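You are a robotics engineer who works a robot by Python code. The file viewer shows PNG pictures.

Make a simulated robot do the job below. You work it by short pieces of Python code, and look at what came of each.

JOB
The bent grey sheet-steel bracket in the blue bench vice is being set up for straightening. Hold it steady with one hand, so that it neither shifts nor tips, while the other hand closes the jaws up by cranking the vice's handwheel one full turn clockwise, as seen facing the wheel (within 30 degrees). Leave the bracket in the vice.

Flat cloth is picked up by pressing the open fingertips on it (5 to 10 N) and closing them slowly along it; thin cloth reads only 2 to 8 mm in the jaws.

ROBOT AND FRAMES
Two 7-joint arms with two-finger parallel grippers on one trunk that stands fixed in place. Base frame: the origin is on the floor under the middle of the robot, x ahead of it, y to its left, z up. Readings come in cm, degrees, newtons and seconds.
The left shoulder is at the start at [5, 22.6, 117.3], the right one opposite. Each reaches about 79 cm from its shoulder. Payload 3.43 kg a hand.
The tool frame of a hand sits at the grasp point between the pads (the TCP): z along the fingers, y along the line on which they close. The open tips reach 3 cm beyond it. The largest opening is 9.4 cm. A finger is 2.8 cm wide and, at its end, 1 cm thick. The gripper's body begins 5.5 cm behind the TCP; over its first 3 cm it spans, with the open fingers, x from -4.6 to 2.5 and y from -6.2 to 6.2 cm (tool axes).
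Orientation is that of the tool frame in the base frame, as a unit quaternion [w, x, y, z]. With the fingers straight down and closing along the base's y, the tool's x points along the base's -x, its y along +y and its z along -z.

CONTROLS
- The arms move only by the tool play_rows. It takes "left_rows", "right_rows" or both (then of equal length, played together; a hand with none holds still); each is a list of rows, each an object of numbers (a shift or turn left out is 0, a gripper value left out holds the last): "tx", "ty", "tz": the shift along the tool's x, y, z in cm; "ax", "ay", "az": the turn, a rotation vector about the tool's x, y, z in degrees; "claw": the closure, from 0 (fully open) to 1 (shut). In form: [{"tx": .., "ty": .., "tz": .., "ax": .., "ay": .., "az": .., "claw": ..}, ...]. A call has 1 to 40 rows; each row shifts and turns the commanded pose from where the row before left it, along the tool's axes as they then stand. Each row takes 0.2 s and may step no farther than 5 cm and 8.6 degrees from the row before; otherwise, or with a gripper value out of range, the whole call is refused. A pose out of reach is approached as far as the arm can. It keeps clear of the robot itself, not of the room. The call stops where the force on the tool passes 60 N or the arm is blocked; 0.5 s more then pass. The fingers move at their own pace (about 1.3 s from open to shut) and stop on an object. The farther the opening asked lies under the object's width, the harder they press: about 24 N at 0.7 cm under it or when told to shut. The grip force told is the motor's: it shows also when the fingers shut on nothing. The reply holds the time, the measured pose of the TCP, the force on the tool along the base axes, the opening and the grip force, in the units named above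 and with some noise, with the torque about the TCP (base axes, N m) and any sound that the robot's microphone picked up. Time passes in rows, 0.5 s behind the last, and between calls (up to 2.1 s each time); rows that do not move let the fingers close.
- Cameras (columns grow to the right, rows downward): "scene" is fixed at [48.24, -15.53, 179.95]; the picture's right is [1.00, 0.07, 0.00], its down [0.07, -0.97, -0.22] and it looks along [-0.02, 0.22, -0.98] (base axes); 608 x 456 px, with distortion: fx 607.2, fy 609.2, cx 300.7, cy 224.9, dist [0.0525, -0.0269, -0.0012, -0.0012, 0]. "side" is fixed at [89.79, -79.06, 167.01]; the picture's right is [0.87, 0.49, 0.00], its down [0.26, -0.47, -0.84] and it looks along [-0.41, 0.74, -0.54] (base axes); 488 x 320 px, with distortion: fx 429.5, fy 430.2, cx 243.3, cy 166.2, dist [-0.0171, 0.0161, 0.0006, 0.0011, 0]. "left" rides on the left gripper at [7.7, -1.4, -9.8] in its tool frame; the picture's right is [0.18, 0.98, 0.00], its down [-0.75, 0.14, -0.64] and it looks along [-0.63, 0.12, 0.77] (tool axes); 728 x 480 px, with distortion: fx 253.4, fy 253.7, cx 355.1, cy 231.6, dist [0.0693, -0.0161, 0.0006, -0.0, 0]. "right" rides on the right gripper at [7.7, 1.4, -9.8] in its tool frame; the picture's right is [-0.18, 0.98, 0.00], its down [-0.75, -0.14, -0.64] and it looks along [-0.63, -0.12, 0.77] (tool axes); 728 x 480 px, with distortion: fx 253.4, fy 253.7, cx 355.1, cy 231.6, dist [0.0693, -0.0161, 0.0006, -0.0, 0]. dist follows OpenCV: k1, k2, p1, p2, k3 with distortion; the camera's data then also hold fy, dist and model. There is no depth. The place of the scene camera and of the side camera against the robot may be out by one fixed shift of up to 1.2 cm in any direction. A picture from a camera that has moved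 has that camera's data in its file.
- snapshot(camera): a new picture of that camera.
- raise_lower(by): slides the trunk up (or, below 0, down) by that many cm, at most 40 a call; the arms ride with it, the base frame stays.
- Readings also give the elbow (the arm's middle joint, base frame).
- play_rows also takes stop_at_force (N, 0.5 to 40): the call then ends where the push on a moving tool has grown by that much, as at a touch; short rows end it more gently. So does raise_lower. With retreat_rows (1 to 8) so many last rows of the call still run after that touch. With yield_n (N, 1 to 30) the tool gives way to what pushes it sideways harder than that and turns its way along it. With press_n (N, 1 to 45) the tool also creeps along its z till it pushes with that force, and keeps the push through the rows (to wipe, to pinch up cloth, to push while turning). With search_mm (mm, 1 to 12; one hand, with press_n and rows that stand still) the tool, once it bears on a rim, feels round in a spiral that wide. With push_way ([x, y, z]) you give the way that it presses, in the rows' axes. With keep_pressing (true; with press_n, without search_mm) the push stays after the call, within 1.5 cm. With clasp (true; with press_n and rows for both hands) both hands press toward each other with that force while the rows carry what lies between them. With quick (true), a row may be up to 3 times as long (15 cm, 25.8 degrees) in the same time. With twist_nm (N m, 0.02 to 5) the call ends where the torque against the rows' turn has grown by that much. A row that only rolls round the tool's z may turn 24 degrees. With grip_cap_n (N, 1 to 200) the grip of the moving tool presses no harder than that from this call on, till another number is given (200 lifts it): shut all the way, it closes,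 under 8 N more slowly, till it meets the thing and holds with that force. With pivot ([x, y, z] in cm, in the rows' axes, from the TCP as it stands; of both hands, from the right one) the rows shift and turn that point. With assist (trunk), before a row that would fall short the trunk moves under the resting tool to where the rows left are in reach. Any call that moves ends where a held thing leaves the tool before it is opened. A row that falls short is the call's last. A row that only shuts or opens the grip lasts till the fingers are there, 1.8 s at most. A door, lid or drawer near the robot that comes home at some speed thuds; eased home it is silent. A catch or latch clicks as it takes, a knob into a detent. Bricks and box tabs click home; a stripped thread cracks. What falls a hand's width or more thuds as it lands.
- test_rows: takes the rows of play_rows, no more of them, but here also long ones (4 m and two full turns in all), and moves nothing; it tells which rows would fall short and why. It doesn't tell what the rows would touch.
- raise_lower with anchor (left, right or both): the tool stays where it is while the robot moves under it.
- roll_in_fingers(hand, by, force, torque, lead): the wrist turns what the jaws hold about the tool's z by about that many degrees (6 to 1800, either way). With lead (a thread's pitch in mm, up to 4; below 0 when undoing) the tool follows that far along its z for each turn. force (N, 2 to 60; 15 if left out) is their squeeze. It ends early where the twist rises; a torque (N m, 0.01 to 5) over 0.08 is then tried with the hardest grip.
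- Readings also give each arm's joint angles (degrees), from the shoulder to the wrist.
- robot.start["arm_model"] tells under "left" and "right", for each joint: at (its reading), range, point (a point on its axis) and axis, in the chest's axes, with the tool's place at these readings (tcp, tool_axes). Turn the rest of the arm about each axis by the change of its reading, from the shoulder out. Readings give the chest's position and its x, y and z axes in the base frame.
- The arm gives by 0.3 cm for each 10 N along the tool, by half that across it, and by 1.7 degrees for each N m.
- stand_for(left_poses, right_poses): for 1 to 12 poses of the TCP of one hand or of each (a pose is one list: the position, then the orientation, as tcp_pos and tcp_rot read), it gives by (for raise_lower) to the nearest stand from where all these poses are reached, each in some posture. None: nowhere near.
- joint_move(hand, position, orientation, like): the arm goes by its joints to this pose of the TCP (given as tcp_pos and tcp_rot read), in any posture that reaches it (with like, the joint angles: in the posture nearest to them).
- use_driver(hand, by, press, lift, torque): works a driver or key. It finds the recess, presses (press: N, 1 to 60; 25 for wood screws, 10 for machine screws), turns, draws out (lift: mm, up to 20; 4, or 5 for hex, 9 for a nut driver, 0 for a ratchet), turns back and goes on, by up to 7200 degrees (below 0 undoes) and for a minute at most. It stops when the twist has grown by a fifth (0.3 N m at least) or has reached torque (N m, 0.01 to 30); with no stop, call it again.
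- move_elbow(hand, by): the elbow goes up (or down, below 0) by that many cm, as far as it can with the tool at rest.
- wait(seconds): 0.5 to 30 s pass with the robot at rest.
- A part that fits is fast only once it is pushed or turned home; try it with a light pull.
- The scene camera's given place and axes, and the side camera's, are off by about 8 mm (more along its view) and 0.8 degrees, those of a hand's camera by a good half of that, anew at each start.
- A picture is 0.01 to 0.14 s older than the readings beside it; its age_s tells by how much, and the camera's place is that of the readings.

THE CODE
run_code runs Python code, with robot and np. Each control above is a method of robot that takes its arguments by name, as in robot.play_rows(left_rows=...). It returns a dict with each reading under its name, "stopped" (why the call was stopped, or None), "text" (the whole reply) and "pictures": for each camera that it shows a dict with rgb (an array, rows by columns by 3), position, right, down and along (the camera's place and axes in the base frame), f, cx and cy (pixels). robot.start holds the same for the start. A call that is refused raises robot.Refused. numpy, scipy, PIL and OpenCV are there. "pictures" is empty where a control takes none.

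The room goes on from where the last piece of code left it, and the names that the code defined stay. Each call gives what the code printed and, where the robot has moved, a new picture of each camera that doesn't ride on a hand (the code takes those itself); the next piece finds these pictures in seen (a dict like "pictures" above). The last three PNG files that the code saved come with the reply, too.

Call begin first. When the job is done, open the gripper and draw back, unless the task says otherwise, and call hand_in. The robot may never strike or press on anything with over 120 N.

Request:
begin()

```text
The code runs in /workdir/runs/start0.
time: 0.0
left_tcp_pos: [37.81, 15.87, 130.33]
left_tcp_rot: [0.0, -0.001, 1.0, 0.0]
left_contact_force: [-0.4, -0.5, -0.5]
left_wrist_torque: [-0.02, 0.03, 0.01]
left_gripper_width: 9.41
left_gripper_force: 0.0
left_joint angles: [134.5, 33.9, -90.2, 86.2, -52.2, 115.2, -119.0]
left_elbow: [23.97, 37.85, 135.79]
right_tcp_pos: [42.87, -19.92, 129.58]
right_tcp_rot: [0.001, 0.0, 1.0, 0.001]
right_contact_force: [1.2, -0.8, 0.5]
right_wrist_torque: [-0.02, 0.02, 0.01]
right_gripper_width: 9.41
right_gripper_force: 0.1
right_joint angles: [133.7, 34.9, -96.5, 77.4, -57.6, 115.2, -132.1]
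right_elbow: [23.88, -38.23, 135.06]
trunk travel left (down, up): [-20.0, 6.7]
chest position: [0.03, -0.04, 117.18]
chest axes: [[1.0, 0.0, 0.0], [0.0, 1.0, 0.0], [0.0, 0.0, 1.0]]
at 0 s; pictures: scene, side
```

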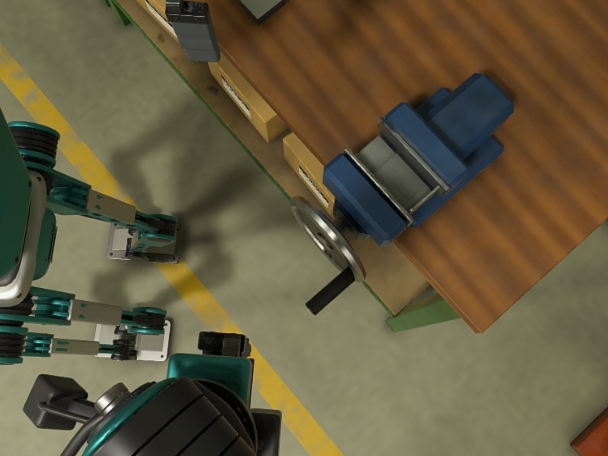

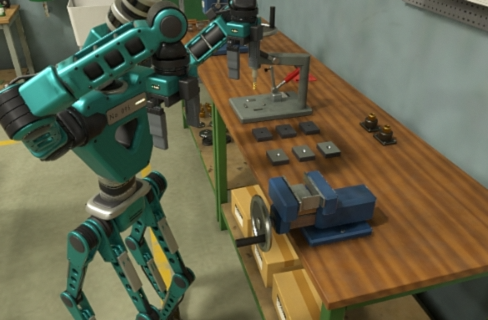

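```python
from PIL import Image
import cv2
print(robot.start.keys())
print(robot.start['arm_model'])
def save(img,name,box=None,s=1):
    im=Image.fromarray(np.asarray(img).astype(np.uint8))
    if box: im=im.crop(box)
    if s!=1: im=im.resize((int(im.width*s),int(im.height*s)),Image.BICUBIC)
    im.save(name)
P=robot.start['pictures']
for k,v in P.items(): print(k,{a:b for a,b in v.items() if a!='rgb'})
save(P['scene']['rgb'],'a.png',(270,60,530,330),4)
save(P['side']['rgb'],'b.png',(220,150,400,280),6)
l=robot.snapshot(camera='left'); r=robot.snapshot(camera='right')
print(l.keys())
L=l['pictures']['left'];R=r['pictures']['right']
save(np.vstack([L['rgb'],R['rgb']]),'c.png')
```

```text
dict_keys(['stopped', 'text', 'time', 'left_tcp_pos', 'left_tcp_rot', 'left_contact_force', 'left_wrist_torque', 'left_gripper_width', 'left_gripper_force', 'left_joint angles', 'left_elbow', 'right_tcp_pos', 'right_tcp_rot', 'right_contact_force', 'right_wrist_torque', 'right_gripper_width', 'right_gripper_force', 'right_joint angles', 'right_elbow', 'trunk travel left (down, up)', 'chest position', 'chest axes', 'pictures', 'arm_model'])
{'left': {'at': [134.48, 33.94, -90.2, 86.21, -52.2, 115.16, -118.95], 'range': [[-66.0, 170.0], [-23.0, 147.0], [-147.0, 147.0], [2.0, 144.0], [-164.0, 164.0], [-115.0, 115.0], [-172.0, 172.0]], 'point': [[5.0, 16.12, 0.0], [5.0, 22.56, 0.0], [10.39, 27.65, 5.3], [23.78, 37.87, 18.44], [29.04, 31.65, 23.55], [37.82, 15.84, 32.08], [37.83, 15.83, 26.58]], 'axis': [[0.0, -1.0, 0.0], [-0.7006, 0.0, 0.7135], [-0.5919, -0.5584, -0.5812], [0.6992, 0.0029, -0.7149], [-0.4391, 0.7909, -0.4263], [0.8743, 0.4854, -0.0002], [-0.0005, 0.0012, 1.0]], 'slides': [False, False, False, False, False, False, False], 'tcp': [37.83, 15.82, 13.08], 'tool_axes': [[-1.0,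 -0.0014, -0.0005], [-0.0014, 1.0, -0.0012], [0.0005, -0.0012, -1.0]]}, 'right': {'at': [133.67, 34.89, -96.51, 77.41, -57.6, 115.16, -132.11], 'range': [[-66.0, 170.0], [-23.0, 147.0], [-147.0, 147.0], [2.0, 144.0], [-164.0, 164.0], [-115.0, 115.0], [-172.0, 172.0]], 'point': [[5.0, -16.12, 0.0], [5.0, -22.56, 0.0], [10.41, -27.77, 5.16], [24.0, -38.31, 17.83], [30.66, -33.47, 22.81], [42.79, -20.06, 31.34], [42.8, -20.06, 25.84]], 'axis': [[0.0, -1.0, 0.0], [0.6906, 0.0, -0.7233], [0.5933, -0.5719, 0.5665], [-0.6392, 0.0929, 0.7634], [0.6068, 0.6707, 0.4265], [-0.7413, 0.6711, -0.0006], [0.0014, 0.0007, -1.0]], 'slides': [False, False, False, False, False, False, False], 'tcp': [42.82, -20.05, 12.34], 'tool_axes': [[-1.0, 0.0008, -0.0014], [0.0008, 1.0, 0.0007], [0.0014, 0.0007, -1.0]]}}
scene {'position': array([ 48.24, -15.53, 179.95]), 'right': array([0.9974, 0.0718, 0.    ]), 'down': array([ 0.07  , -0.9727, -0.2214]), 'along': array([-0.0159,  0.2209, -0.9752]), 'f': 607.2, 'cx': 300.7, 'cy': 224.9, 'fy': 609.2, 'dist': array([ 0.0525, -0.0269, -0.0012, -0.0012,  0.    ]), 'model': 'radial', 'age_s': 0.032}
right {'position': array([ 34.98, -18.51, 139.51]), 'right': array([0.1858, 0.9826, 0.0012]), 'down': array([ 0.7515, -0.1429,  0.6441]), 'along': array([ 0.633 , -0.1188, -0.765 ]), 'f': 253.4, 'cx': 355.1, 'cy': 231.6, 'fy': 253.7, 'dist': array([ 0.0693, -0.0161,  0.0006, -0.    ,  0.    ]), 'model': 'radial', 'age_s': 0.03}
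left {'position': array([ 30.26,  14.29, 140.  ]), 'right': array([-0.1851,  0.9827, -0.0015]), 'down': array([0.7533, 0.1429, 0.642 ]), 'along': array([ 0.6311,  0.1177, -0.7666]), 'f': 253.4, 'cx': 355.1, 'cy': 231.6, 'fy': 253.7, 'dist': array([ 0.0693, -0.0161,  0.0006, -0.    ,  0.    ]), 'model': 'radial', 'age_s': 0.04}
side {'position': array([ 89.79, -79.06, 167.01]), 'right': array([0.8743, 0.4855, 0.    ]), 'down': array([ 0.261 , -0.47  , -0.8432]), 'along': array([-0.4093,  0.7372, -0.5376]), 'f': 429.5, 'cx': 243.3, 'cy': 166.2, 'fy': 430.2, 'dist': array([-0.0171,  0.0161,  0.0006,  0.0011,  0.    ]), 'model': 'radial', 'age_s': 0.047}
dict_keys(['stopped', 'text', 'taken', 'pictures'])
at 0 s; pictures: a.png, b.png, c.png
```

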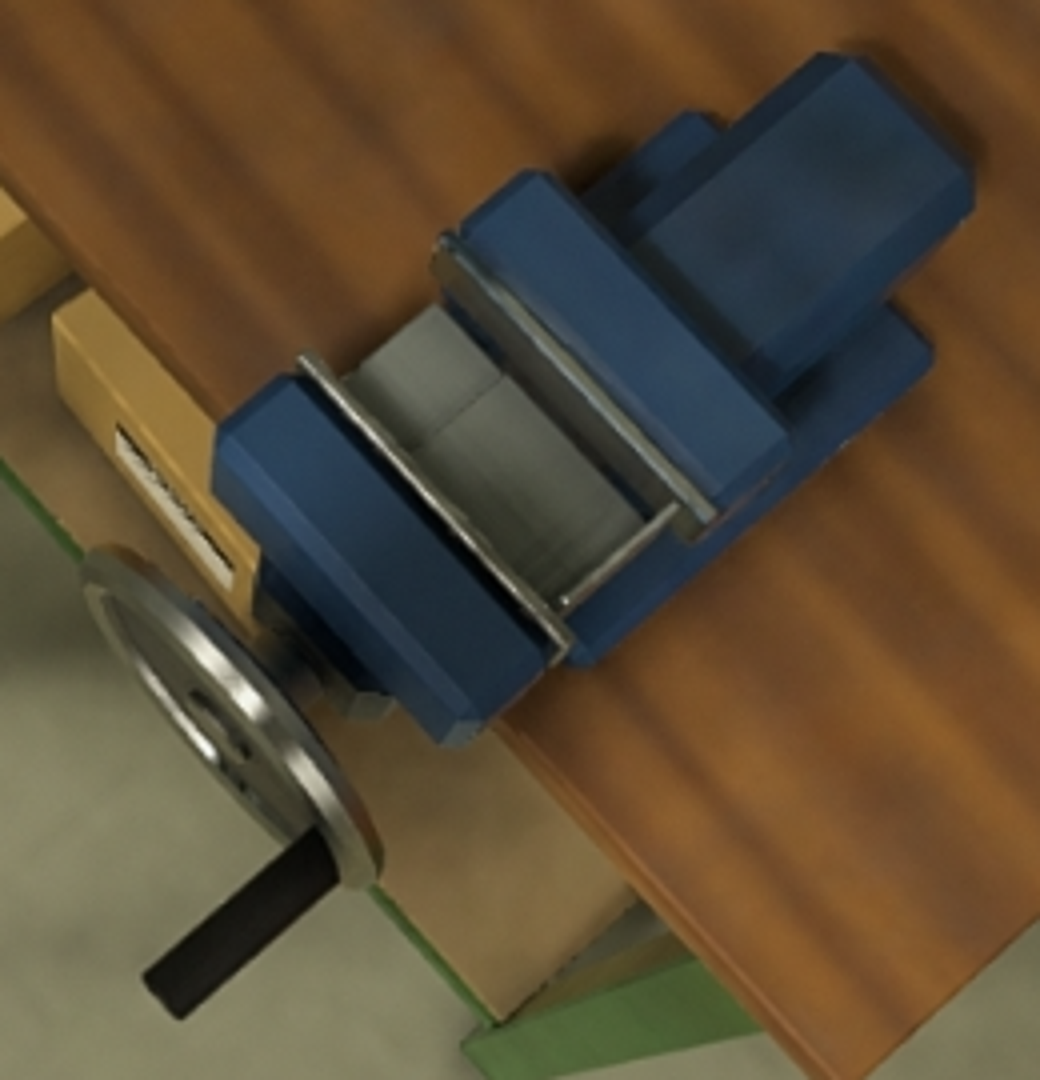

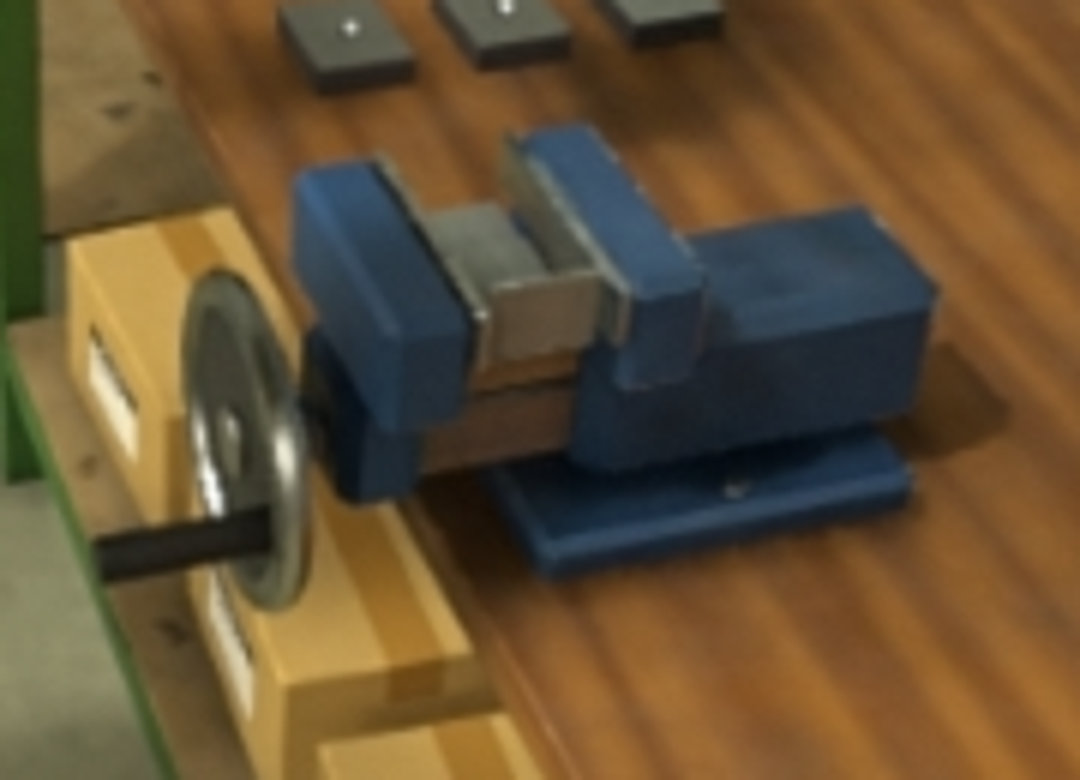

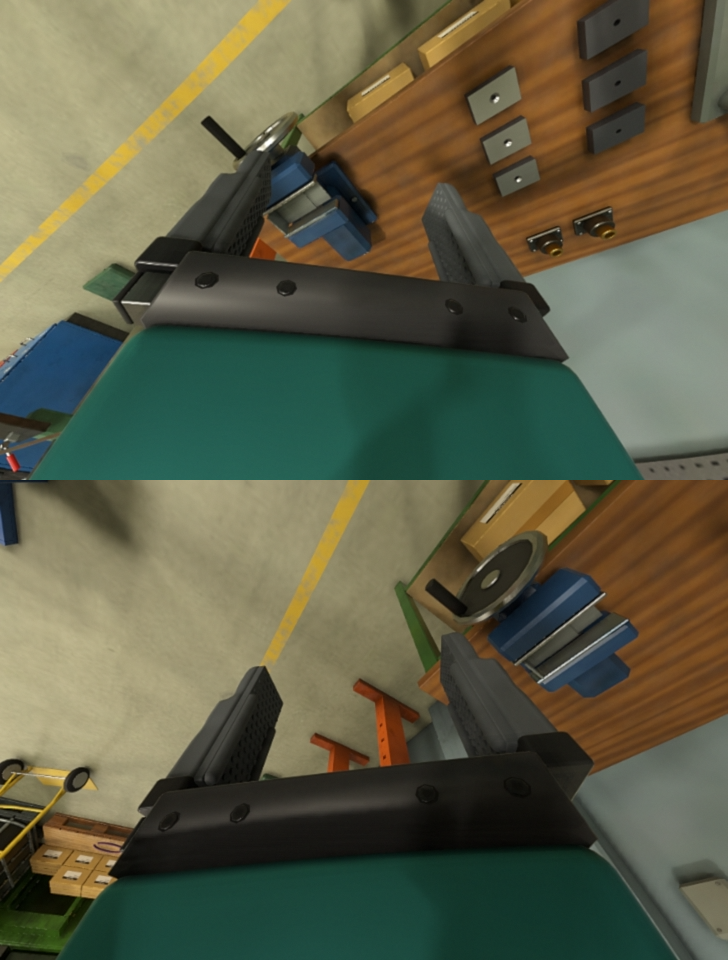

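```python
from scipy.spatial.transform import Rotation as Rot
np.set_printoptions(precision=2,suppress=True)
def ray(c,uv):
    K=np.array([[c['f'],0,c['cx']],[0,c['fy'],c['cy']],[0,0,1]])
    p=cv2.undistortPointsIter(np.array([[uv]],float),K,np.array(c['dist']),None,None,(cv2.TERM_CRITERIA_COUNT|cv2.TERM_CRITERIA_EPS,100,1e-9))[0,0]
    d=p[0]*np.array(c['right'])+p[1]*np.array(c['down'])+np.array(c['along'])
    return np.array(c['position'],float),d/np.linalg.norm(d)
def tri(*obs):
    A=np.zeros((3,3));b=np.zeros(3);rs=[]
    for c,uv in obs:
        o,d=ray(c,uv);M=np.eye(3)-np.outer(d,d);A+=M;b+=M@o;rs.append((o,M))
    p=np.linalg.solve(A,b)
    return p,[round(float(np.linalg.norm(M@(p-o))),2) for o,M in rs]
def proj(c,p):
    p=np.atleast_2d(np.array(p,float))-np.array(c['position'])
    q=np.stack([p@np.array(c['right']),p@np.array(c['down']),p@np.array(c['along'])],1)
    K=np.array([[c['f'],0,c['cx']],[0,c['fy'],c['cy']],[0,0,1]])
    return cv2.projectPoints(q,np.zeros(3),np.zeros(3),K,np.array(c['dist']))[0][:,0]
def onz(c,uv,z):
    o,d=ray(c,uv);return o+d*(z-o[2])/d[2]
S0=P['scene'];D0=P['side'];L0=L;R0=R
a=lambda u,v:(270+u/4-0.375,60+v/4-0.375)
b=lambda u,v:(220+u/6-0.417,150+v/6-0.417)
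for n,p,q in [('handle tip',(162,998),(100,562)),('handle root',(325,848),(270,530)),('wheel ctr',(222,735),(230,440)),
  ('mov jaw far',(305,358),(380,160)),('mov jaw near',(570,645),(483,315)),('fix jaw far',(447,238),(515,140)),('fix jaw near',(710,517),(622,290)),
  ('flange top m',(562,603),(490,288)),('flange top f',(675,507),(597,272)),('far end fix',(437,305),(497,203)),('base corner',(930,350),(910,478)),('anvil',(972,180),(935,288))]:
    print(n,tri((S0,a(*p)),(D0,b(*q))))
save(L0['rgb'],'a.png',(190,90,390,270),5)
save(R0['rgb'],'b.png',(410,30,650,230),5)
```

```text
handle tip (array([48.73, -8.03, 91.43]), [0.39, 0.39])
handle root (array([54.17, -2.24, 91.12]), [0.6, 0.6])
wheel ctr (array([50.14,  1.62, 91.69]), [0.55, 0.55])
mov jaw far (array([ 51.87,  13.1 , 100.76]), [0.61, 0.61])
mov jaw near (array([ 61.04,   3.41, 101.68]), [0.67, 0.67])
fix jaw far (array([ 56.58,  17.88, 100.65]), [0.57, 0.57])
fix jaw near (array([ 65.5,   8.1, 101.6]), [0.74, 0.74])
flange top m (array([ 60.71,   4.74, 102.08]), [0.62, 0.62])
flange top f (array([ 64.26,   8.25, 101.99]), [0.72, 0.72])
far end fix (array([56.57, 16.42, 97.96]), [0.65, 0.65])
base corner (array([77.15, 19.88, 87.3 ]), [0.95, 0.95])
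anvil (array([75.98, 23.3 , 95.75]), [0.9, 0.9])
at 0 s; pictures: a.png, b.png
```

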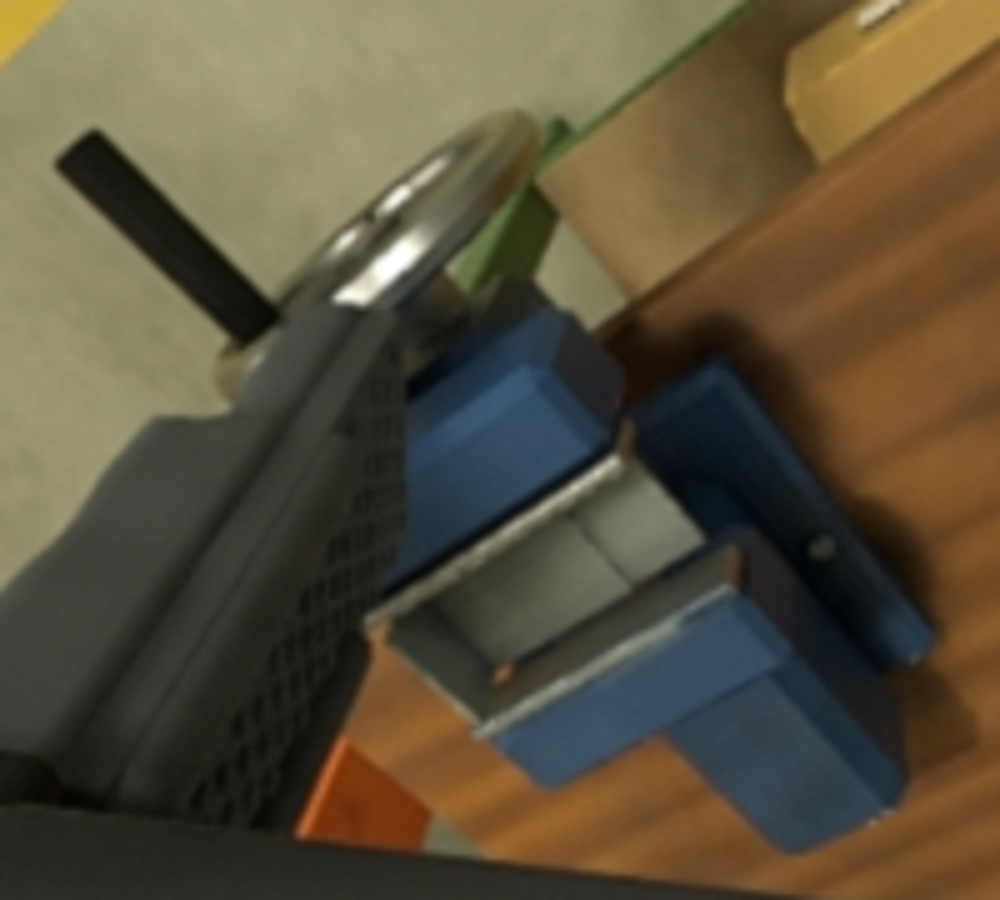

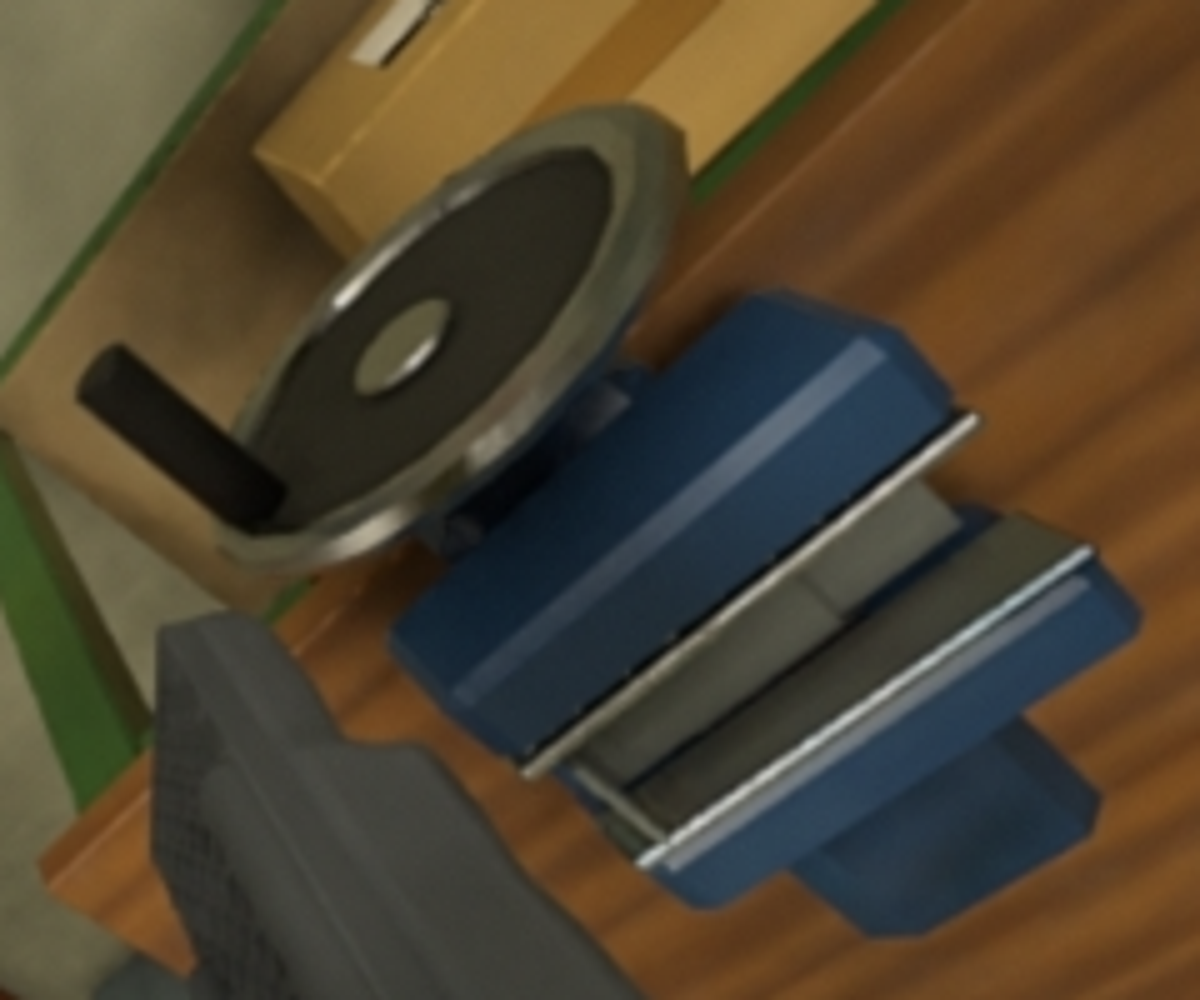

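```python
from scipy.spatial.transform import Slerp
def q2R(q): return Rot.from_quat([q[1],q[2],q[3],q[0]]).as_matrix()
def R2q(M):
    q=Rot.from_matrix(M).as_quat(); return [float(q[3]),float(q[0]),float(q[1]),float(q[2])]
state=dict(robot.start)
def upd(r):
    for k,v in r.items():
        if k not in('pictures',): state[k]=v
    return r
def pose(h): return np.array(state[h+'_tcp_pos'],float),q2R(state[h+'_tcp_rot'])
def step(p0,M0,p1,M1):
    t=M0.T@(p1-p0); w=np.degrees(Rot.from_matrix(M0.T@M1).as_rotvec())
    return dict(tx=float(t[0]),ty=float(t[1]),tz=float(t[2]),ax=float(w[0]),ay=float(w[1]),az=float(w[2]))
def rows_to(p0,M0,p1,M1,ds=3.0,da=6.0,n=None):
    p1=np.array(p1,float)
    w=Rot.from_matrix(M0.T@M1).as_rotvec()
    if n is None: n=max(1,int(np.ceil(np.linalg.norm(p1-p0)/ds)),int(np.ceil(np.degrees(np.linalg.norm(w))/da)))
    rows=[];pp,MM=p0,M0
    for i in range(1,n+1):
        p=p0+(p1-p0)*i/n;M=M0@Rot.from_rotvec(w*i/n).as_matrix()
        rows.append(step(pp,MM,p,M));pp,MM=p,M
    return rows
def show(r=None,hs=('left','right')):
    print('t',state['time'],'stopped',state['stopped'])
    for h in hs:
        print(h,state[h+'_tcp_pos'],state[h+'_tcp_rot'],'F',state[h+'_contact_force'],'T',state[h+'_wrist_torque'],'w',state[h+'_gripper_width'],state[h+'_gripper_force'],'\n   J',state[h+'_joint angles'],'elb',state[h+'_elbow'])
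def go(h,p,M,ds=3.0,da=6.0,claw=None,**kw):
    p0,M0=pose(h);rows=rows_to(p0,M0,p,M,ds,da)
    if claw is not None: rows[0]['claw']=claw
    r=upd(robot.play_rows(**{h+'_rows':rows},**kw));show(hs=(h,));return r
def test(h,p,M):
    p0,M0=pose(h);r=robot.test_rows(**{h+'_rows':rows_to(p0,M0,p,M)});print(r['text'])
def snap(c): return robot.snapshot(camera=c)['pictures'][c]
def frame(z,x):
    z=np.array(z,float);z/=np.linalg.norm(z);x=np.array(x,float);x-=z*(x@z);x/=np.linalg.norm(x)
    return np.stack([x,np.cross(z,x),z],1)
th=np.radians(44);U=np.array([np.cos(th),np.sin(th),0]);V=np.array([-np.sin(th),np.cos(th),0]);Z=np.array([0,0,1.])
def Mtilt(t): 
    t=np.radians(t);return frame(-Z*np.cos(t)+U*np.sin(t),-U)
for t in (0,10,20,30):
    print(t,robot.stand_for(left_poses=[[62.5,6.5,102]+R2q(Mtilt(t))])['text'])
test('left',[59,13,116],Mtilt(0))
test('left',[59,13,116],Mtilt(10))
for nm,x in (('up',Z),('right',-V),('down',-Z),('left',V)):
    M=frame(U,x);c=np.array([50.1,1.6,91.7])-5*U
    print(nm,robot.stand_for(right_poses=[list(c+5.8*(np.cos(k)*V+np.sin(k)*Z))+R2q(M) for k in np.arange(8)*np.pi/4])['text'])
```

```text
0 by: None
10 by: None
20 by: 0.0
30 by: 0.0
every row is in reach
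every row is in reach
up by: 0.0
right by: 0.0
down by: 0.0
left by: 0.0
at 0 s; pictures: scene, side
```

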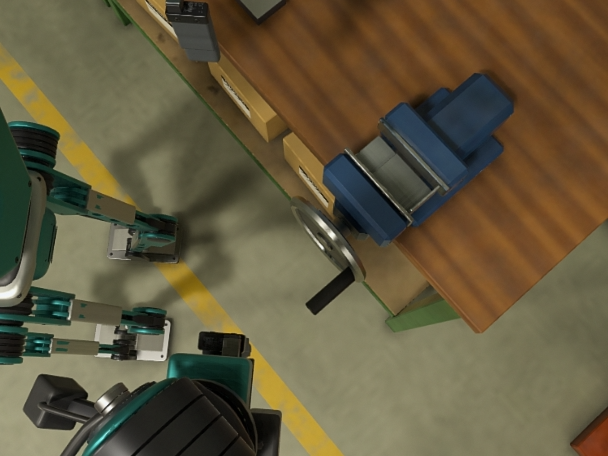

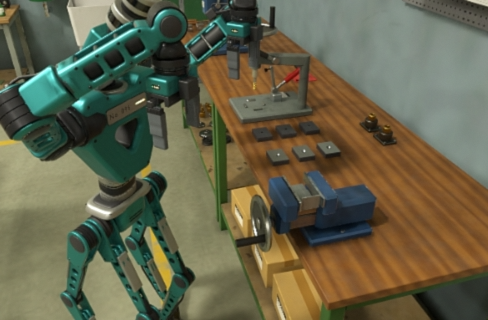

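```python
test('left',[60,13,114],Mtilt(0))
go('left',[59,13,114],Mtilt(0))
L1=snap('left');save(L1['rgb'],'a.png',None,2)
```

```text
every row is in reach
t 2.5 stopped None
left [59.23, 12.99, 113.99] [0.0, -0.375, 0.927, 0.001] F [-0.8, -0.3, -0.2] T [-0.01, -0.01, -0.05] w 9.41 0.1 
   J [113.8, 9.6, -111.4, 42.4, -62.0, 96.5, -106.1] elb [33.01, 25.74, 128.86]
at 2 s; pictures: scene, side, a.png
```

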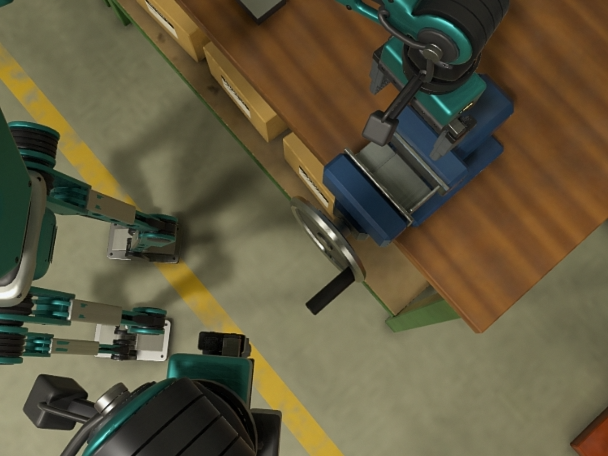

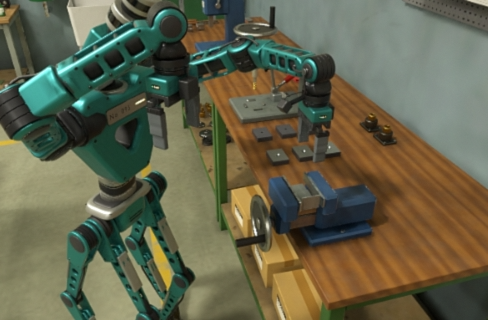

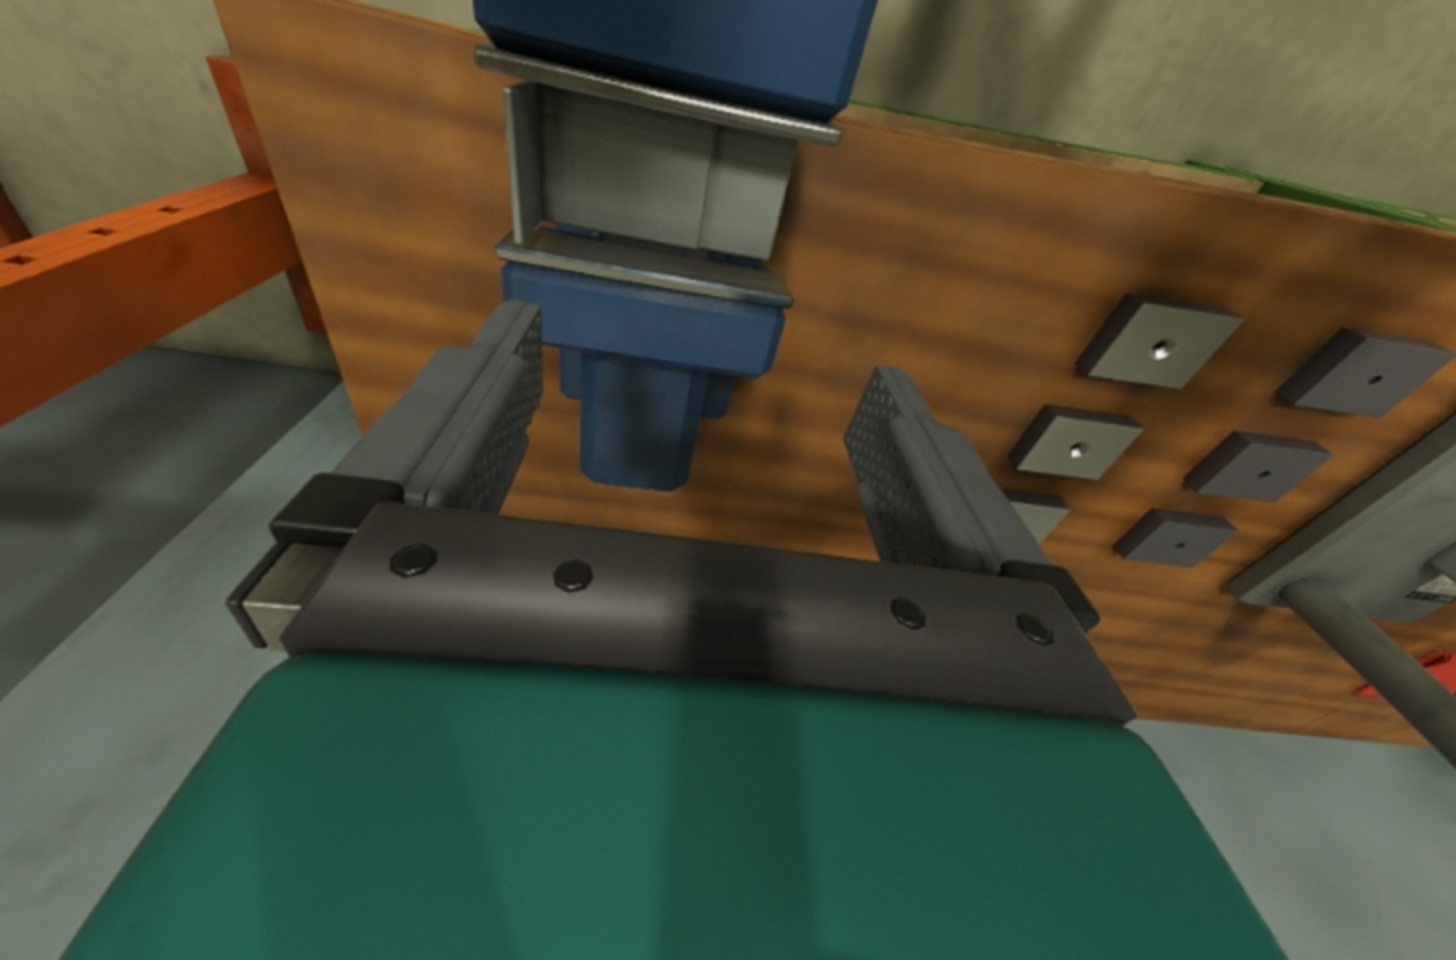

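```python
go('left',np.array([59,13,110])+5*V+1*U,Mtilt(0))
L2=snap('left')
go('left',np.array([59,13,110])-7*V-1.5*U,Mtilt(5))
L3=snap('left')
save(L1['rgb'],'a.png',(210,0,450,180),5)
save(L2['rgb'],'b.png',(140,0,420,180),5)
save(L3['rgb'],'c.png',(270,0,550,200),5)
```

```text
t 3.6 stopped None
left [56.07, 17.0, 110.12] [0.001, -0.375, 0.927, -0.003] F [0.3, 0.7, 0.3] T [0.02, 0.02, 0.02] w 9.41 0.0 
   J [115.9, 23.3, -114.8, 64.6, -62.8, 88.1, -100.2] elb [31.22, 32.81, 129.01]
t 5.3 stopped None
left [62.54, 7.16, 109.87] [0.04, -0.374, 0.926, 0.017] F [0.7, -0.6, 0.4] T [0.02, -0.04, 0.02] w 9.41 0.1 
   J [104.2, -10.4, -114.3, 12.8, -65.5, 96.0, -114.4] elb [33.95, 15.38, 123.44]
at 5 s; pictures: scene, side, a.png, b.png, c.png
```

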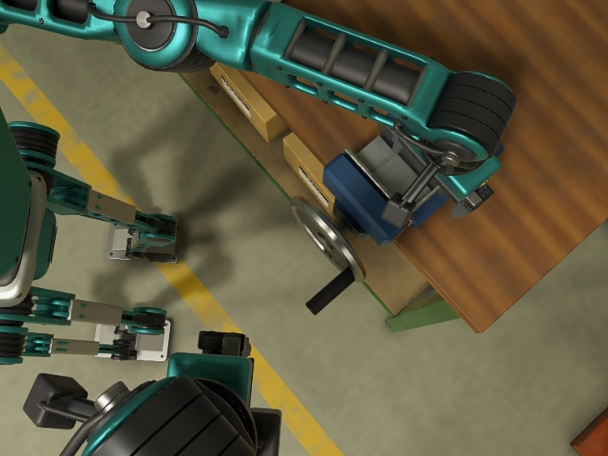

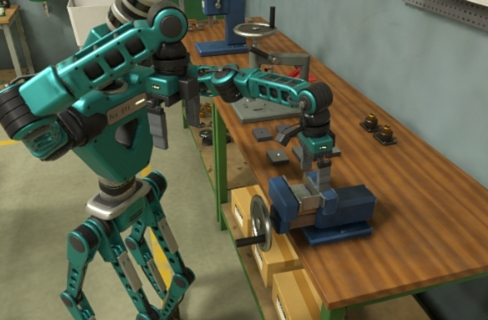

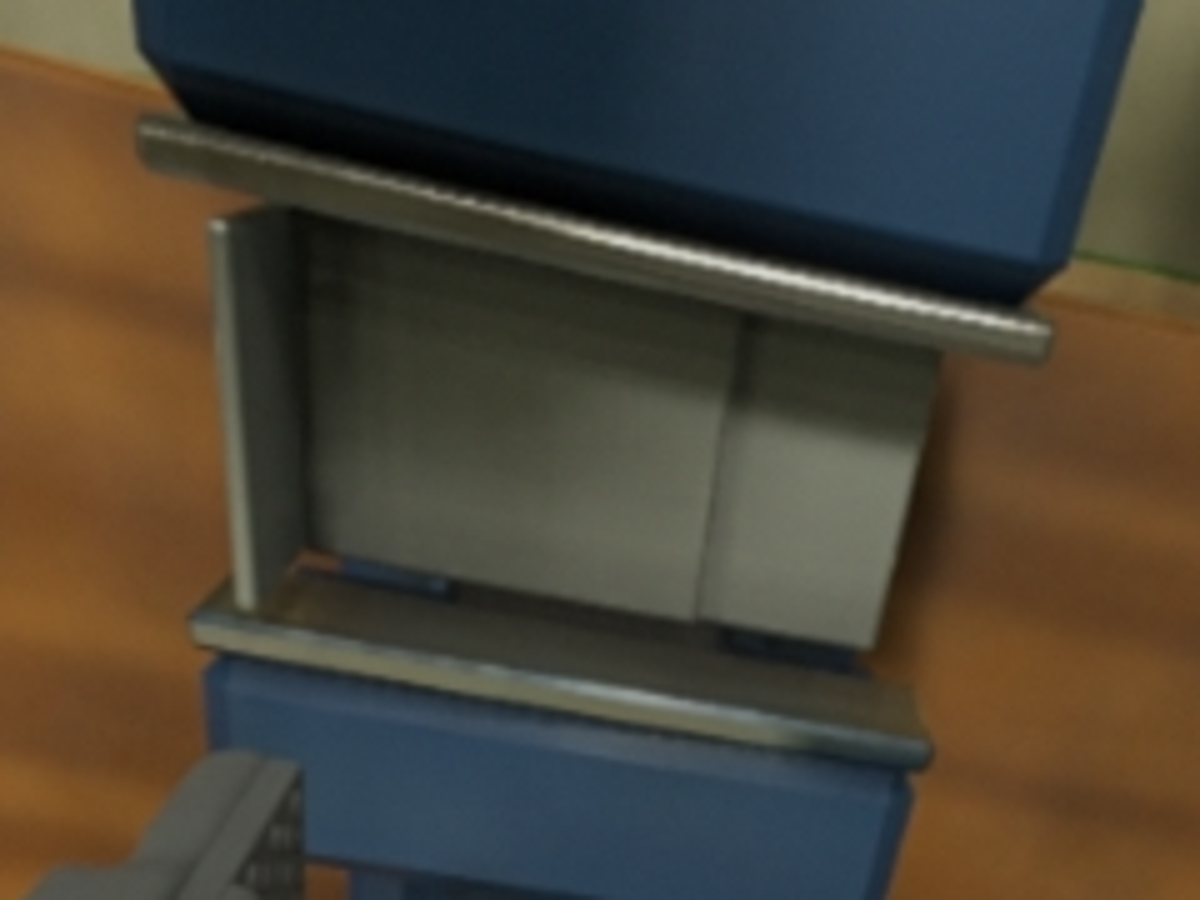

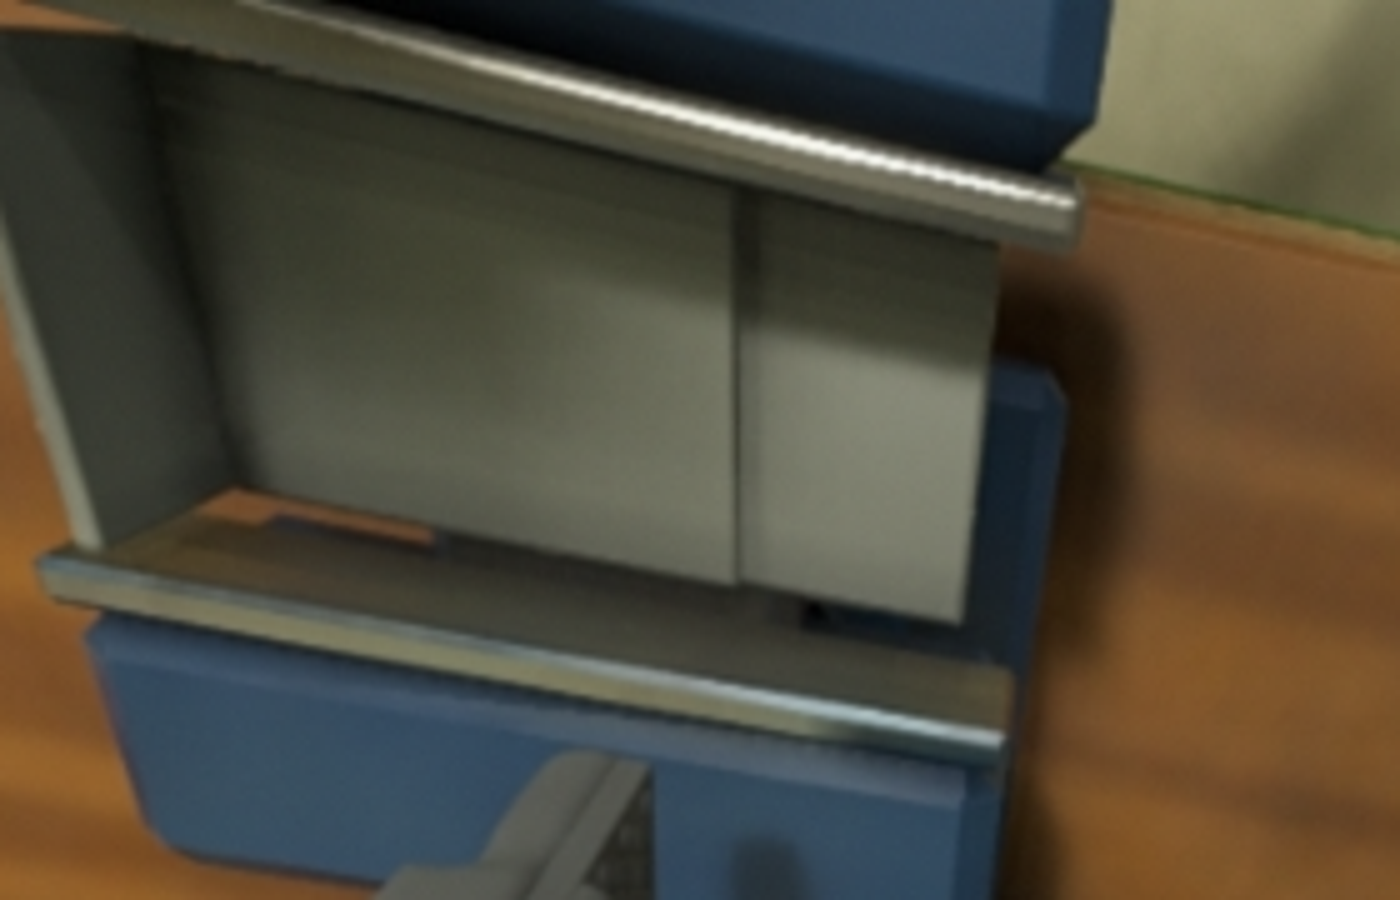

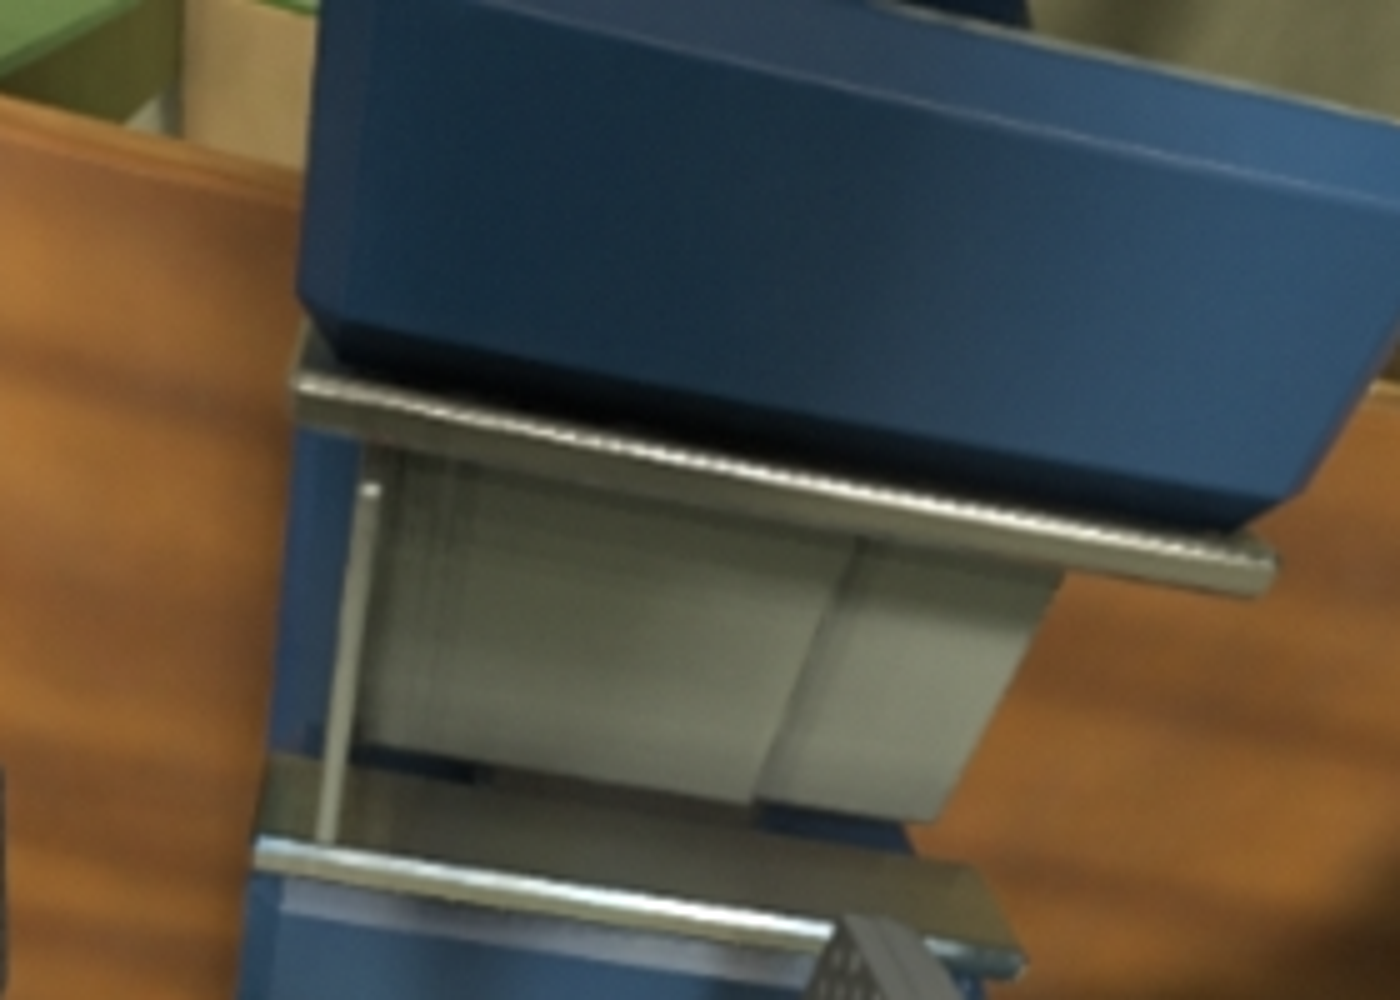

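```python
cr=lambda x0,y0,s:(lambda u,v:(x0+(u+.5)/s-.5,y0+(v+.5)/s-.5))
c1,c2,c3=cr(210,0,5),cr(140,0,5),cr(270,0,5)
uvz=lambda p:np.array([p@U,p@V,p[2]])
xyz=lambda u,v,z:u*U+v*V+z*Z
F={'flange top fix':((246,608),(90,548),(326,842)),
'flange top mov':((218,222),None,(371,485)),
'inner corner fix':((305,548),(236,487),(352,745)),
'kink fix':((695,620),(737,584),(750,803)),
'end fix':((873,648),(962,622),(937,822)),
'fixjaw near top':((192,640),(45,597),(255,865)),
'fixjaw far top':((928,768),(1002,757),(1020,978)),
'movjaw near':((140,160),None,(298,420)),
'movjaw far':((1045,360),(1075,245),(1268,595)),
'slide near':((455,590),(442,542),(476,775)),
'slide far':((722,635),(805,610),(762,815))}
for n,(p,q,r) in F.items():
    ob=[(c,f(*x)) for c,f,x in((L1,c1,p),(L2,c2,q),(L3,c3,r)) if x]
    pt,e=tri(*ob);print(n,pt,uvz(pt),e)
print(uvz(np.array([50.14,1.62,91.69])),uvz(np.array([48.73,-8.03,91.43])),uvz(np.array([54.17,-2.24,91.12])))
```

```text
flange top fix [ 64.83   7.3  101.7 ] [ 51.7  -39.79 101.7 ] [0.13, 0.08, 0.09]
flange top mov [ 61.38   3.84 101.13] [ 46.83 -39.87 101.13] [0.03, 0.03]
inner corner fix [64.62  7.4  98.56] [ 51.62 -39.56  98.56] [0.07, 0.04, 0.03]
kink fix [59.65 12.51 98.17] [ 51.6  -32.44  98.17] [0.11, 0.07, 0.04]
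end fix [57.16 15.07 97.79] [ 51.58 -28.87  97.79] [0.11, 0.07, 0.06]
fixjaw near top [ 66.22   7.17 101.24] [ 52.62 -40.84 101.24] [0.1, 0.08, 0.09]
fixjaw far top [ 57.08  16.31 101.14] [ 52.39 -27.92 101.14] [0.15, 0.11, 0.04]
movjaw near [ 61.74   2.79 100.98] [ 46.35 -40.88 100.98] [0.05, 0.05]
movjaw far [ 52.61  11.93 101.11] [ 46.13 -27.97 101.11] [0.09, 0.06, 0.06]
slide near [63.36  9.53 97.49] [ 52.2  -37.16  97.49] [0.18, 0.11, 0.14]
slide far [59.61 13.52 96.87] [ 52.28 -31.68  96.87] [0.05, 0.1, 0.13]
[ 37.19 -33.66  91.69] [ 29.48 -39.63  91.43] [ 37.41 -39.24  91.12]
at 5 s; pictures: none, as the robot has not moved
```

```python
def Mroll(a):  # a: angle of tool x, clockwise from up as seen facing the wheel
    a=np.radians(a);return frame(U,Z*np.cos(a)-V*np.sin(a))
pv=xyz(20,-37,93)
print(pv)
for a_ in (0,45,90,135,180,225,270,315):
    print(a_,end=' ');test('right',pv,Mroll(a_))
print(robot.test_rows(right_rows=[dict(tz=1)]).keys())
```

```text
[ 40.09 -12.72  93.  ]
0 every row is in reach
45 right hand would fall short: row 16, 17, 18, 19, 20, 21, 22, 23, 24, 25, 26, 27, 28, 29, 30 (row 16: joint 4 at its end (1 is at the shoulder); short by 1.0 cm and 5.0 degrees; another posture of the arm reaches the last pose; with assist the robot looks for a place from which the rows are in reach)
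90 right hand would fall short: row 13, 14, 15, 16, 17, 18, 19, 20, 21, 22, 23, 24, 25 (row 13: joint 4 at its end (1 is at the shoulder); short by 0.3 cm and 1.0 degrees; another posture of the arm reaches the last pose; with assist the robot looks for a place from which the rows are in reach)
135 right hand would fall short: row 12, 13, 14, 15, 16, 17, 18, 19, 20 (row 12: joint 4 at its end (1 is at the shoulder); short by 1.6 cm and 5.0 degrees; another posture of the arm reaches the last pose; with assist the robot looks for a place from which the rows are in reach)
180 right hand would fall short: row 13 (row 13: joint 4, 5 at its end (1 is at the shoulder); short by 0.7 cm and 2.0 degrees; another posture of the arm reaches the last pose; with assist the robot looks for a place from which the rows are in reach)
225 right hand would fall short: row 12 (row 12: joint 5 at its end (1 is at the shoulder); short by 0.8 cm and 2.0 degrees; another posture of the arm reaches the last pose; with assist the robot looks for a place from which the rows are in reach)
270 every row is in reach
315 every row is in reach
dict_keys(['stopped', 'text', 'every row is in reach', 'pictures'])
at 5 s; pictures: scene, side
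```

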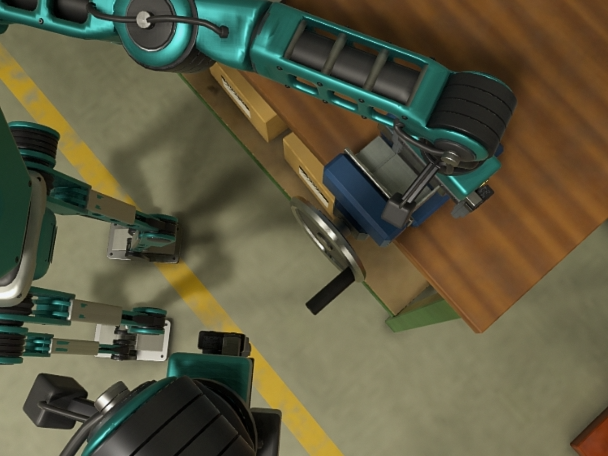

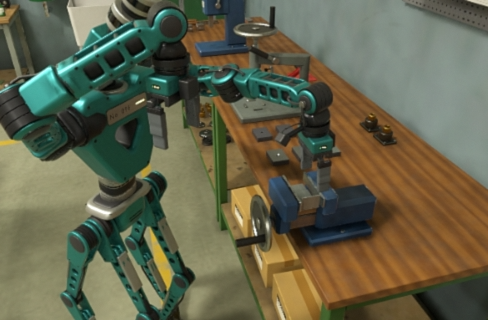

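```python
go('right',pv,Mroll(0))
R1=snap('right');save(R1['rgb'],'a.png',None,2)
```

```text
t 10.7 stopped None
right [40.09, -12.88, 93.03] [-0.266, 0.656, 0.266, 0.655] F [-0.5, 0.2, -0.6] T [-0.01, 0.02, 0.0] w 9.41 0.0 
   J [-7.0, 50.0, -30.1, 122.1, 19.2, 4.2, -162.6] elb [4.27, -45.11, 96.79]
at 11 s; pictures: scene, side, a.png
```

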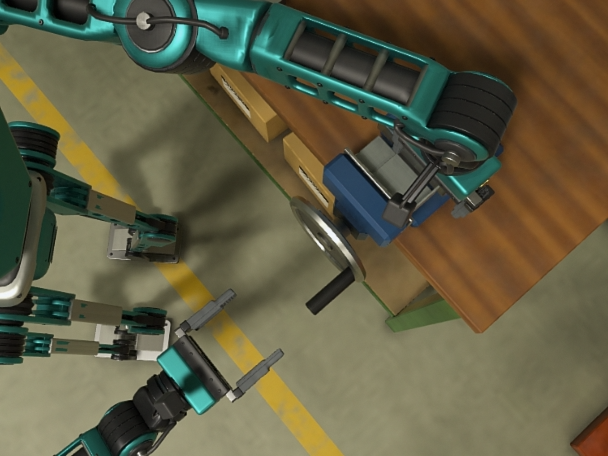

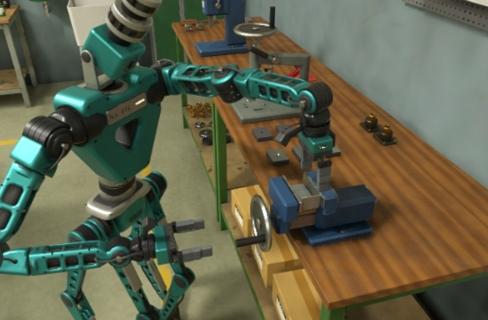

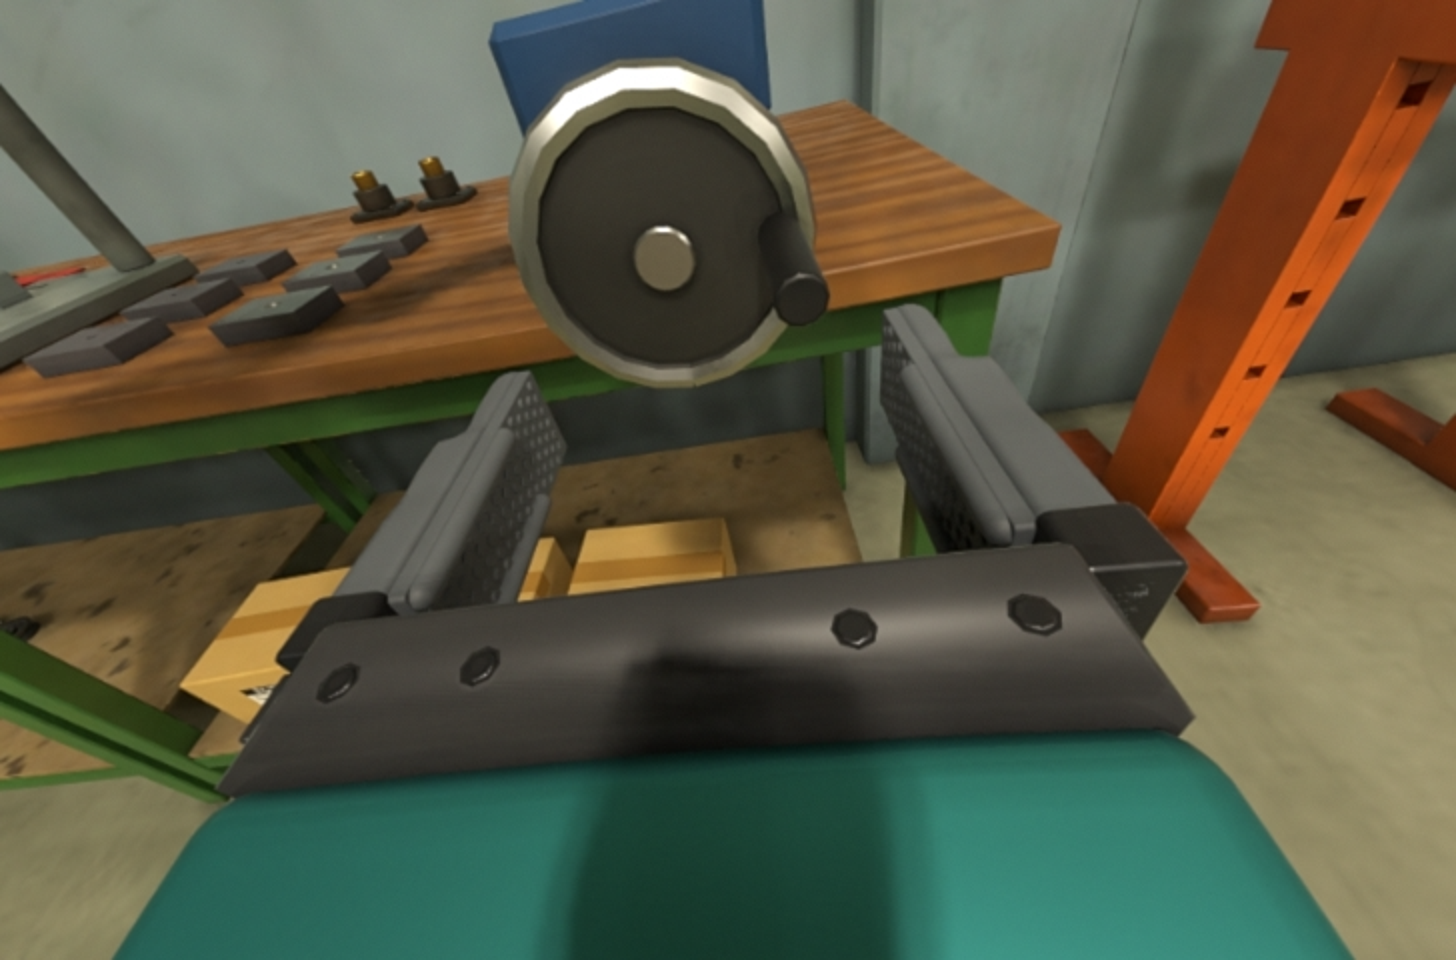

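```python
go('right',xyz(22,-35,92),Mroll(90),da=8)
R2=snap('right')
go('right',xyz(22,-36,91),Mroll(180),da=8)
R3=snap('right')
save(R1['rgb'],'a.png',(230,10,450,210),5)
save(R2['rgb'],'b.png',(220,0,480,220),5)
save(R3['rgb'],'c.png',(220,0,480,220),5)
```

```text
t 13.7 stopped None
right [39.9, -9.8, 92.0] [-0.65, 0.651, -0.279, 0.276] F [0.7, 0.0, 0.7] T [-0.03, 0.03, -0.01] w 9.41 0.0 
   J [-5.3, 43.8, -33.6, 121.0, 56.5, 1.3, -114.8] elb [4.38, -42.82, 94.86]
t 16.6 stopped None
right [40.95, -10.73, 90.86] [0.657, -0.265, 0.655, 0.263] F [0.0, 0.6, 0.0] T [0.0, 0.01, -0.02] w 9.41 0.1 
   J [9.3, 53.5, -52.2, 117.6, 79.5, 14.9, -40.0] elb [9.3, -46.01, 98.16]
at 17 s; pictures: scene, side, a.png, b.png, c.png
```

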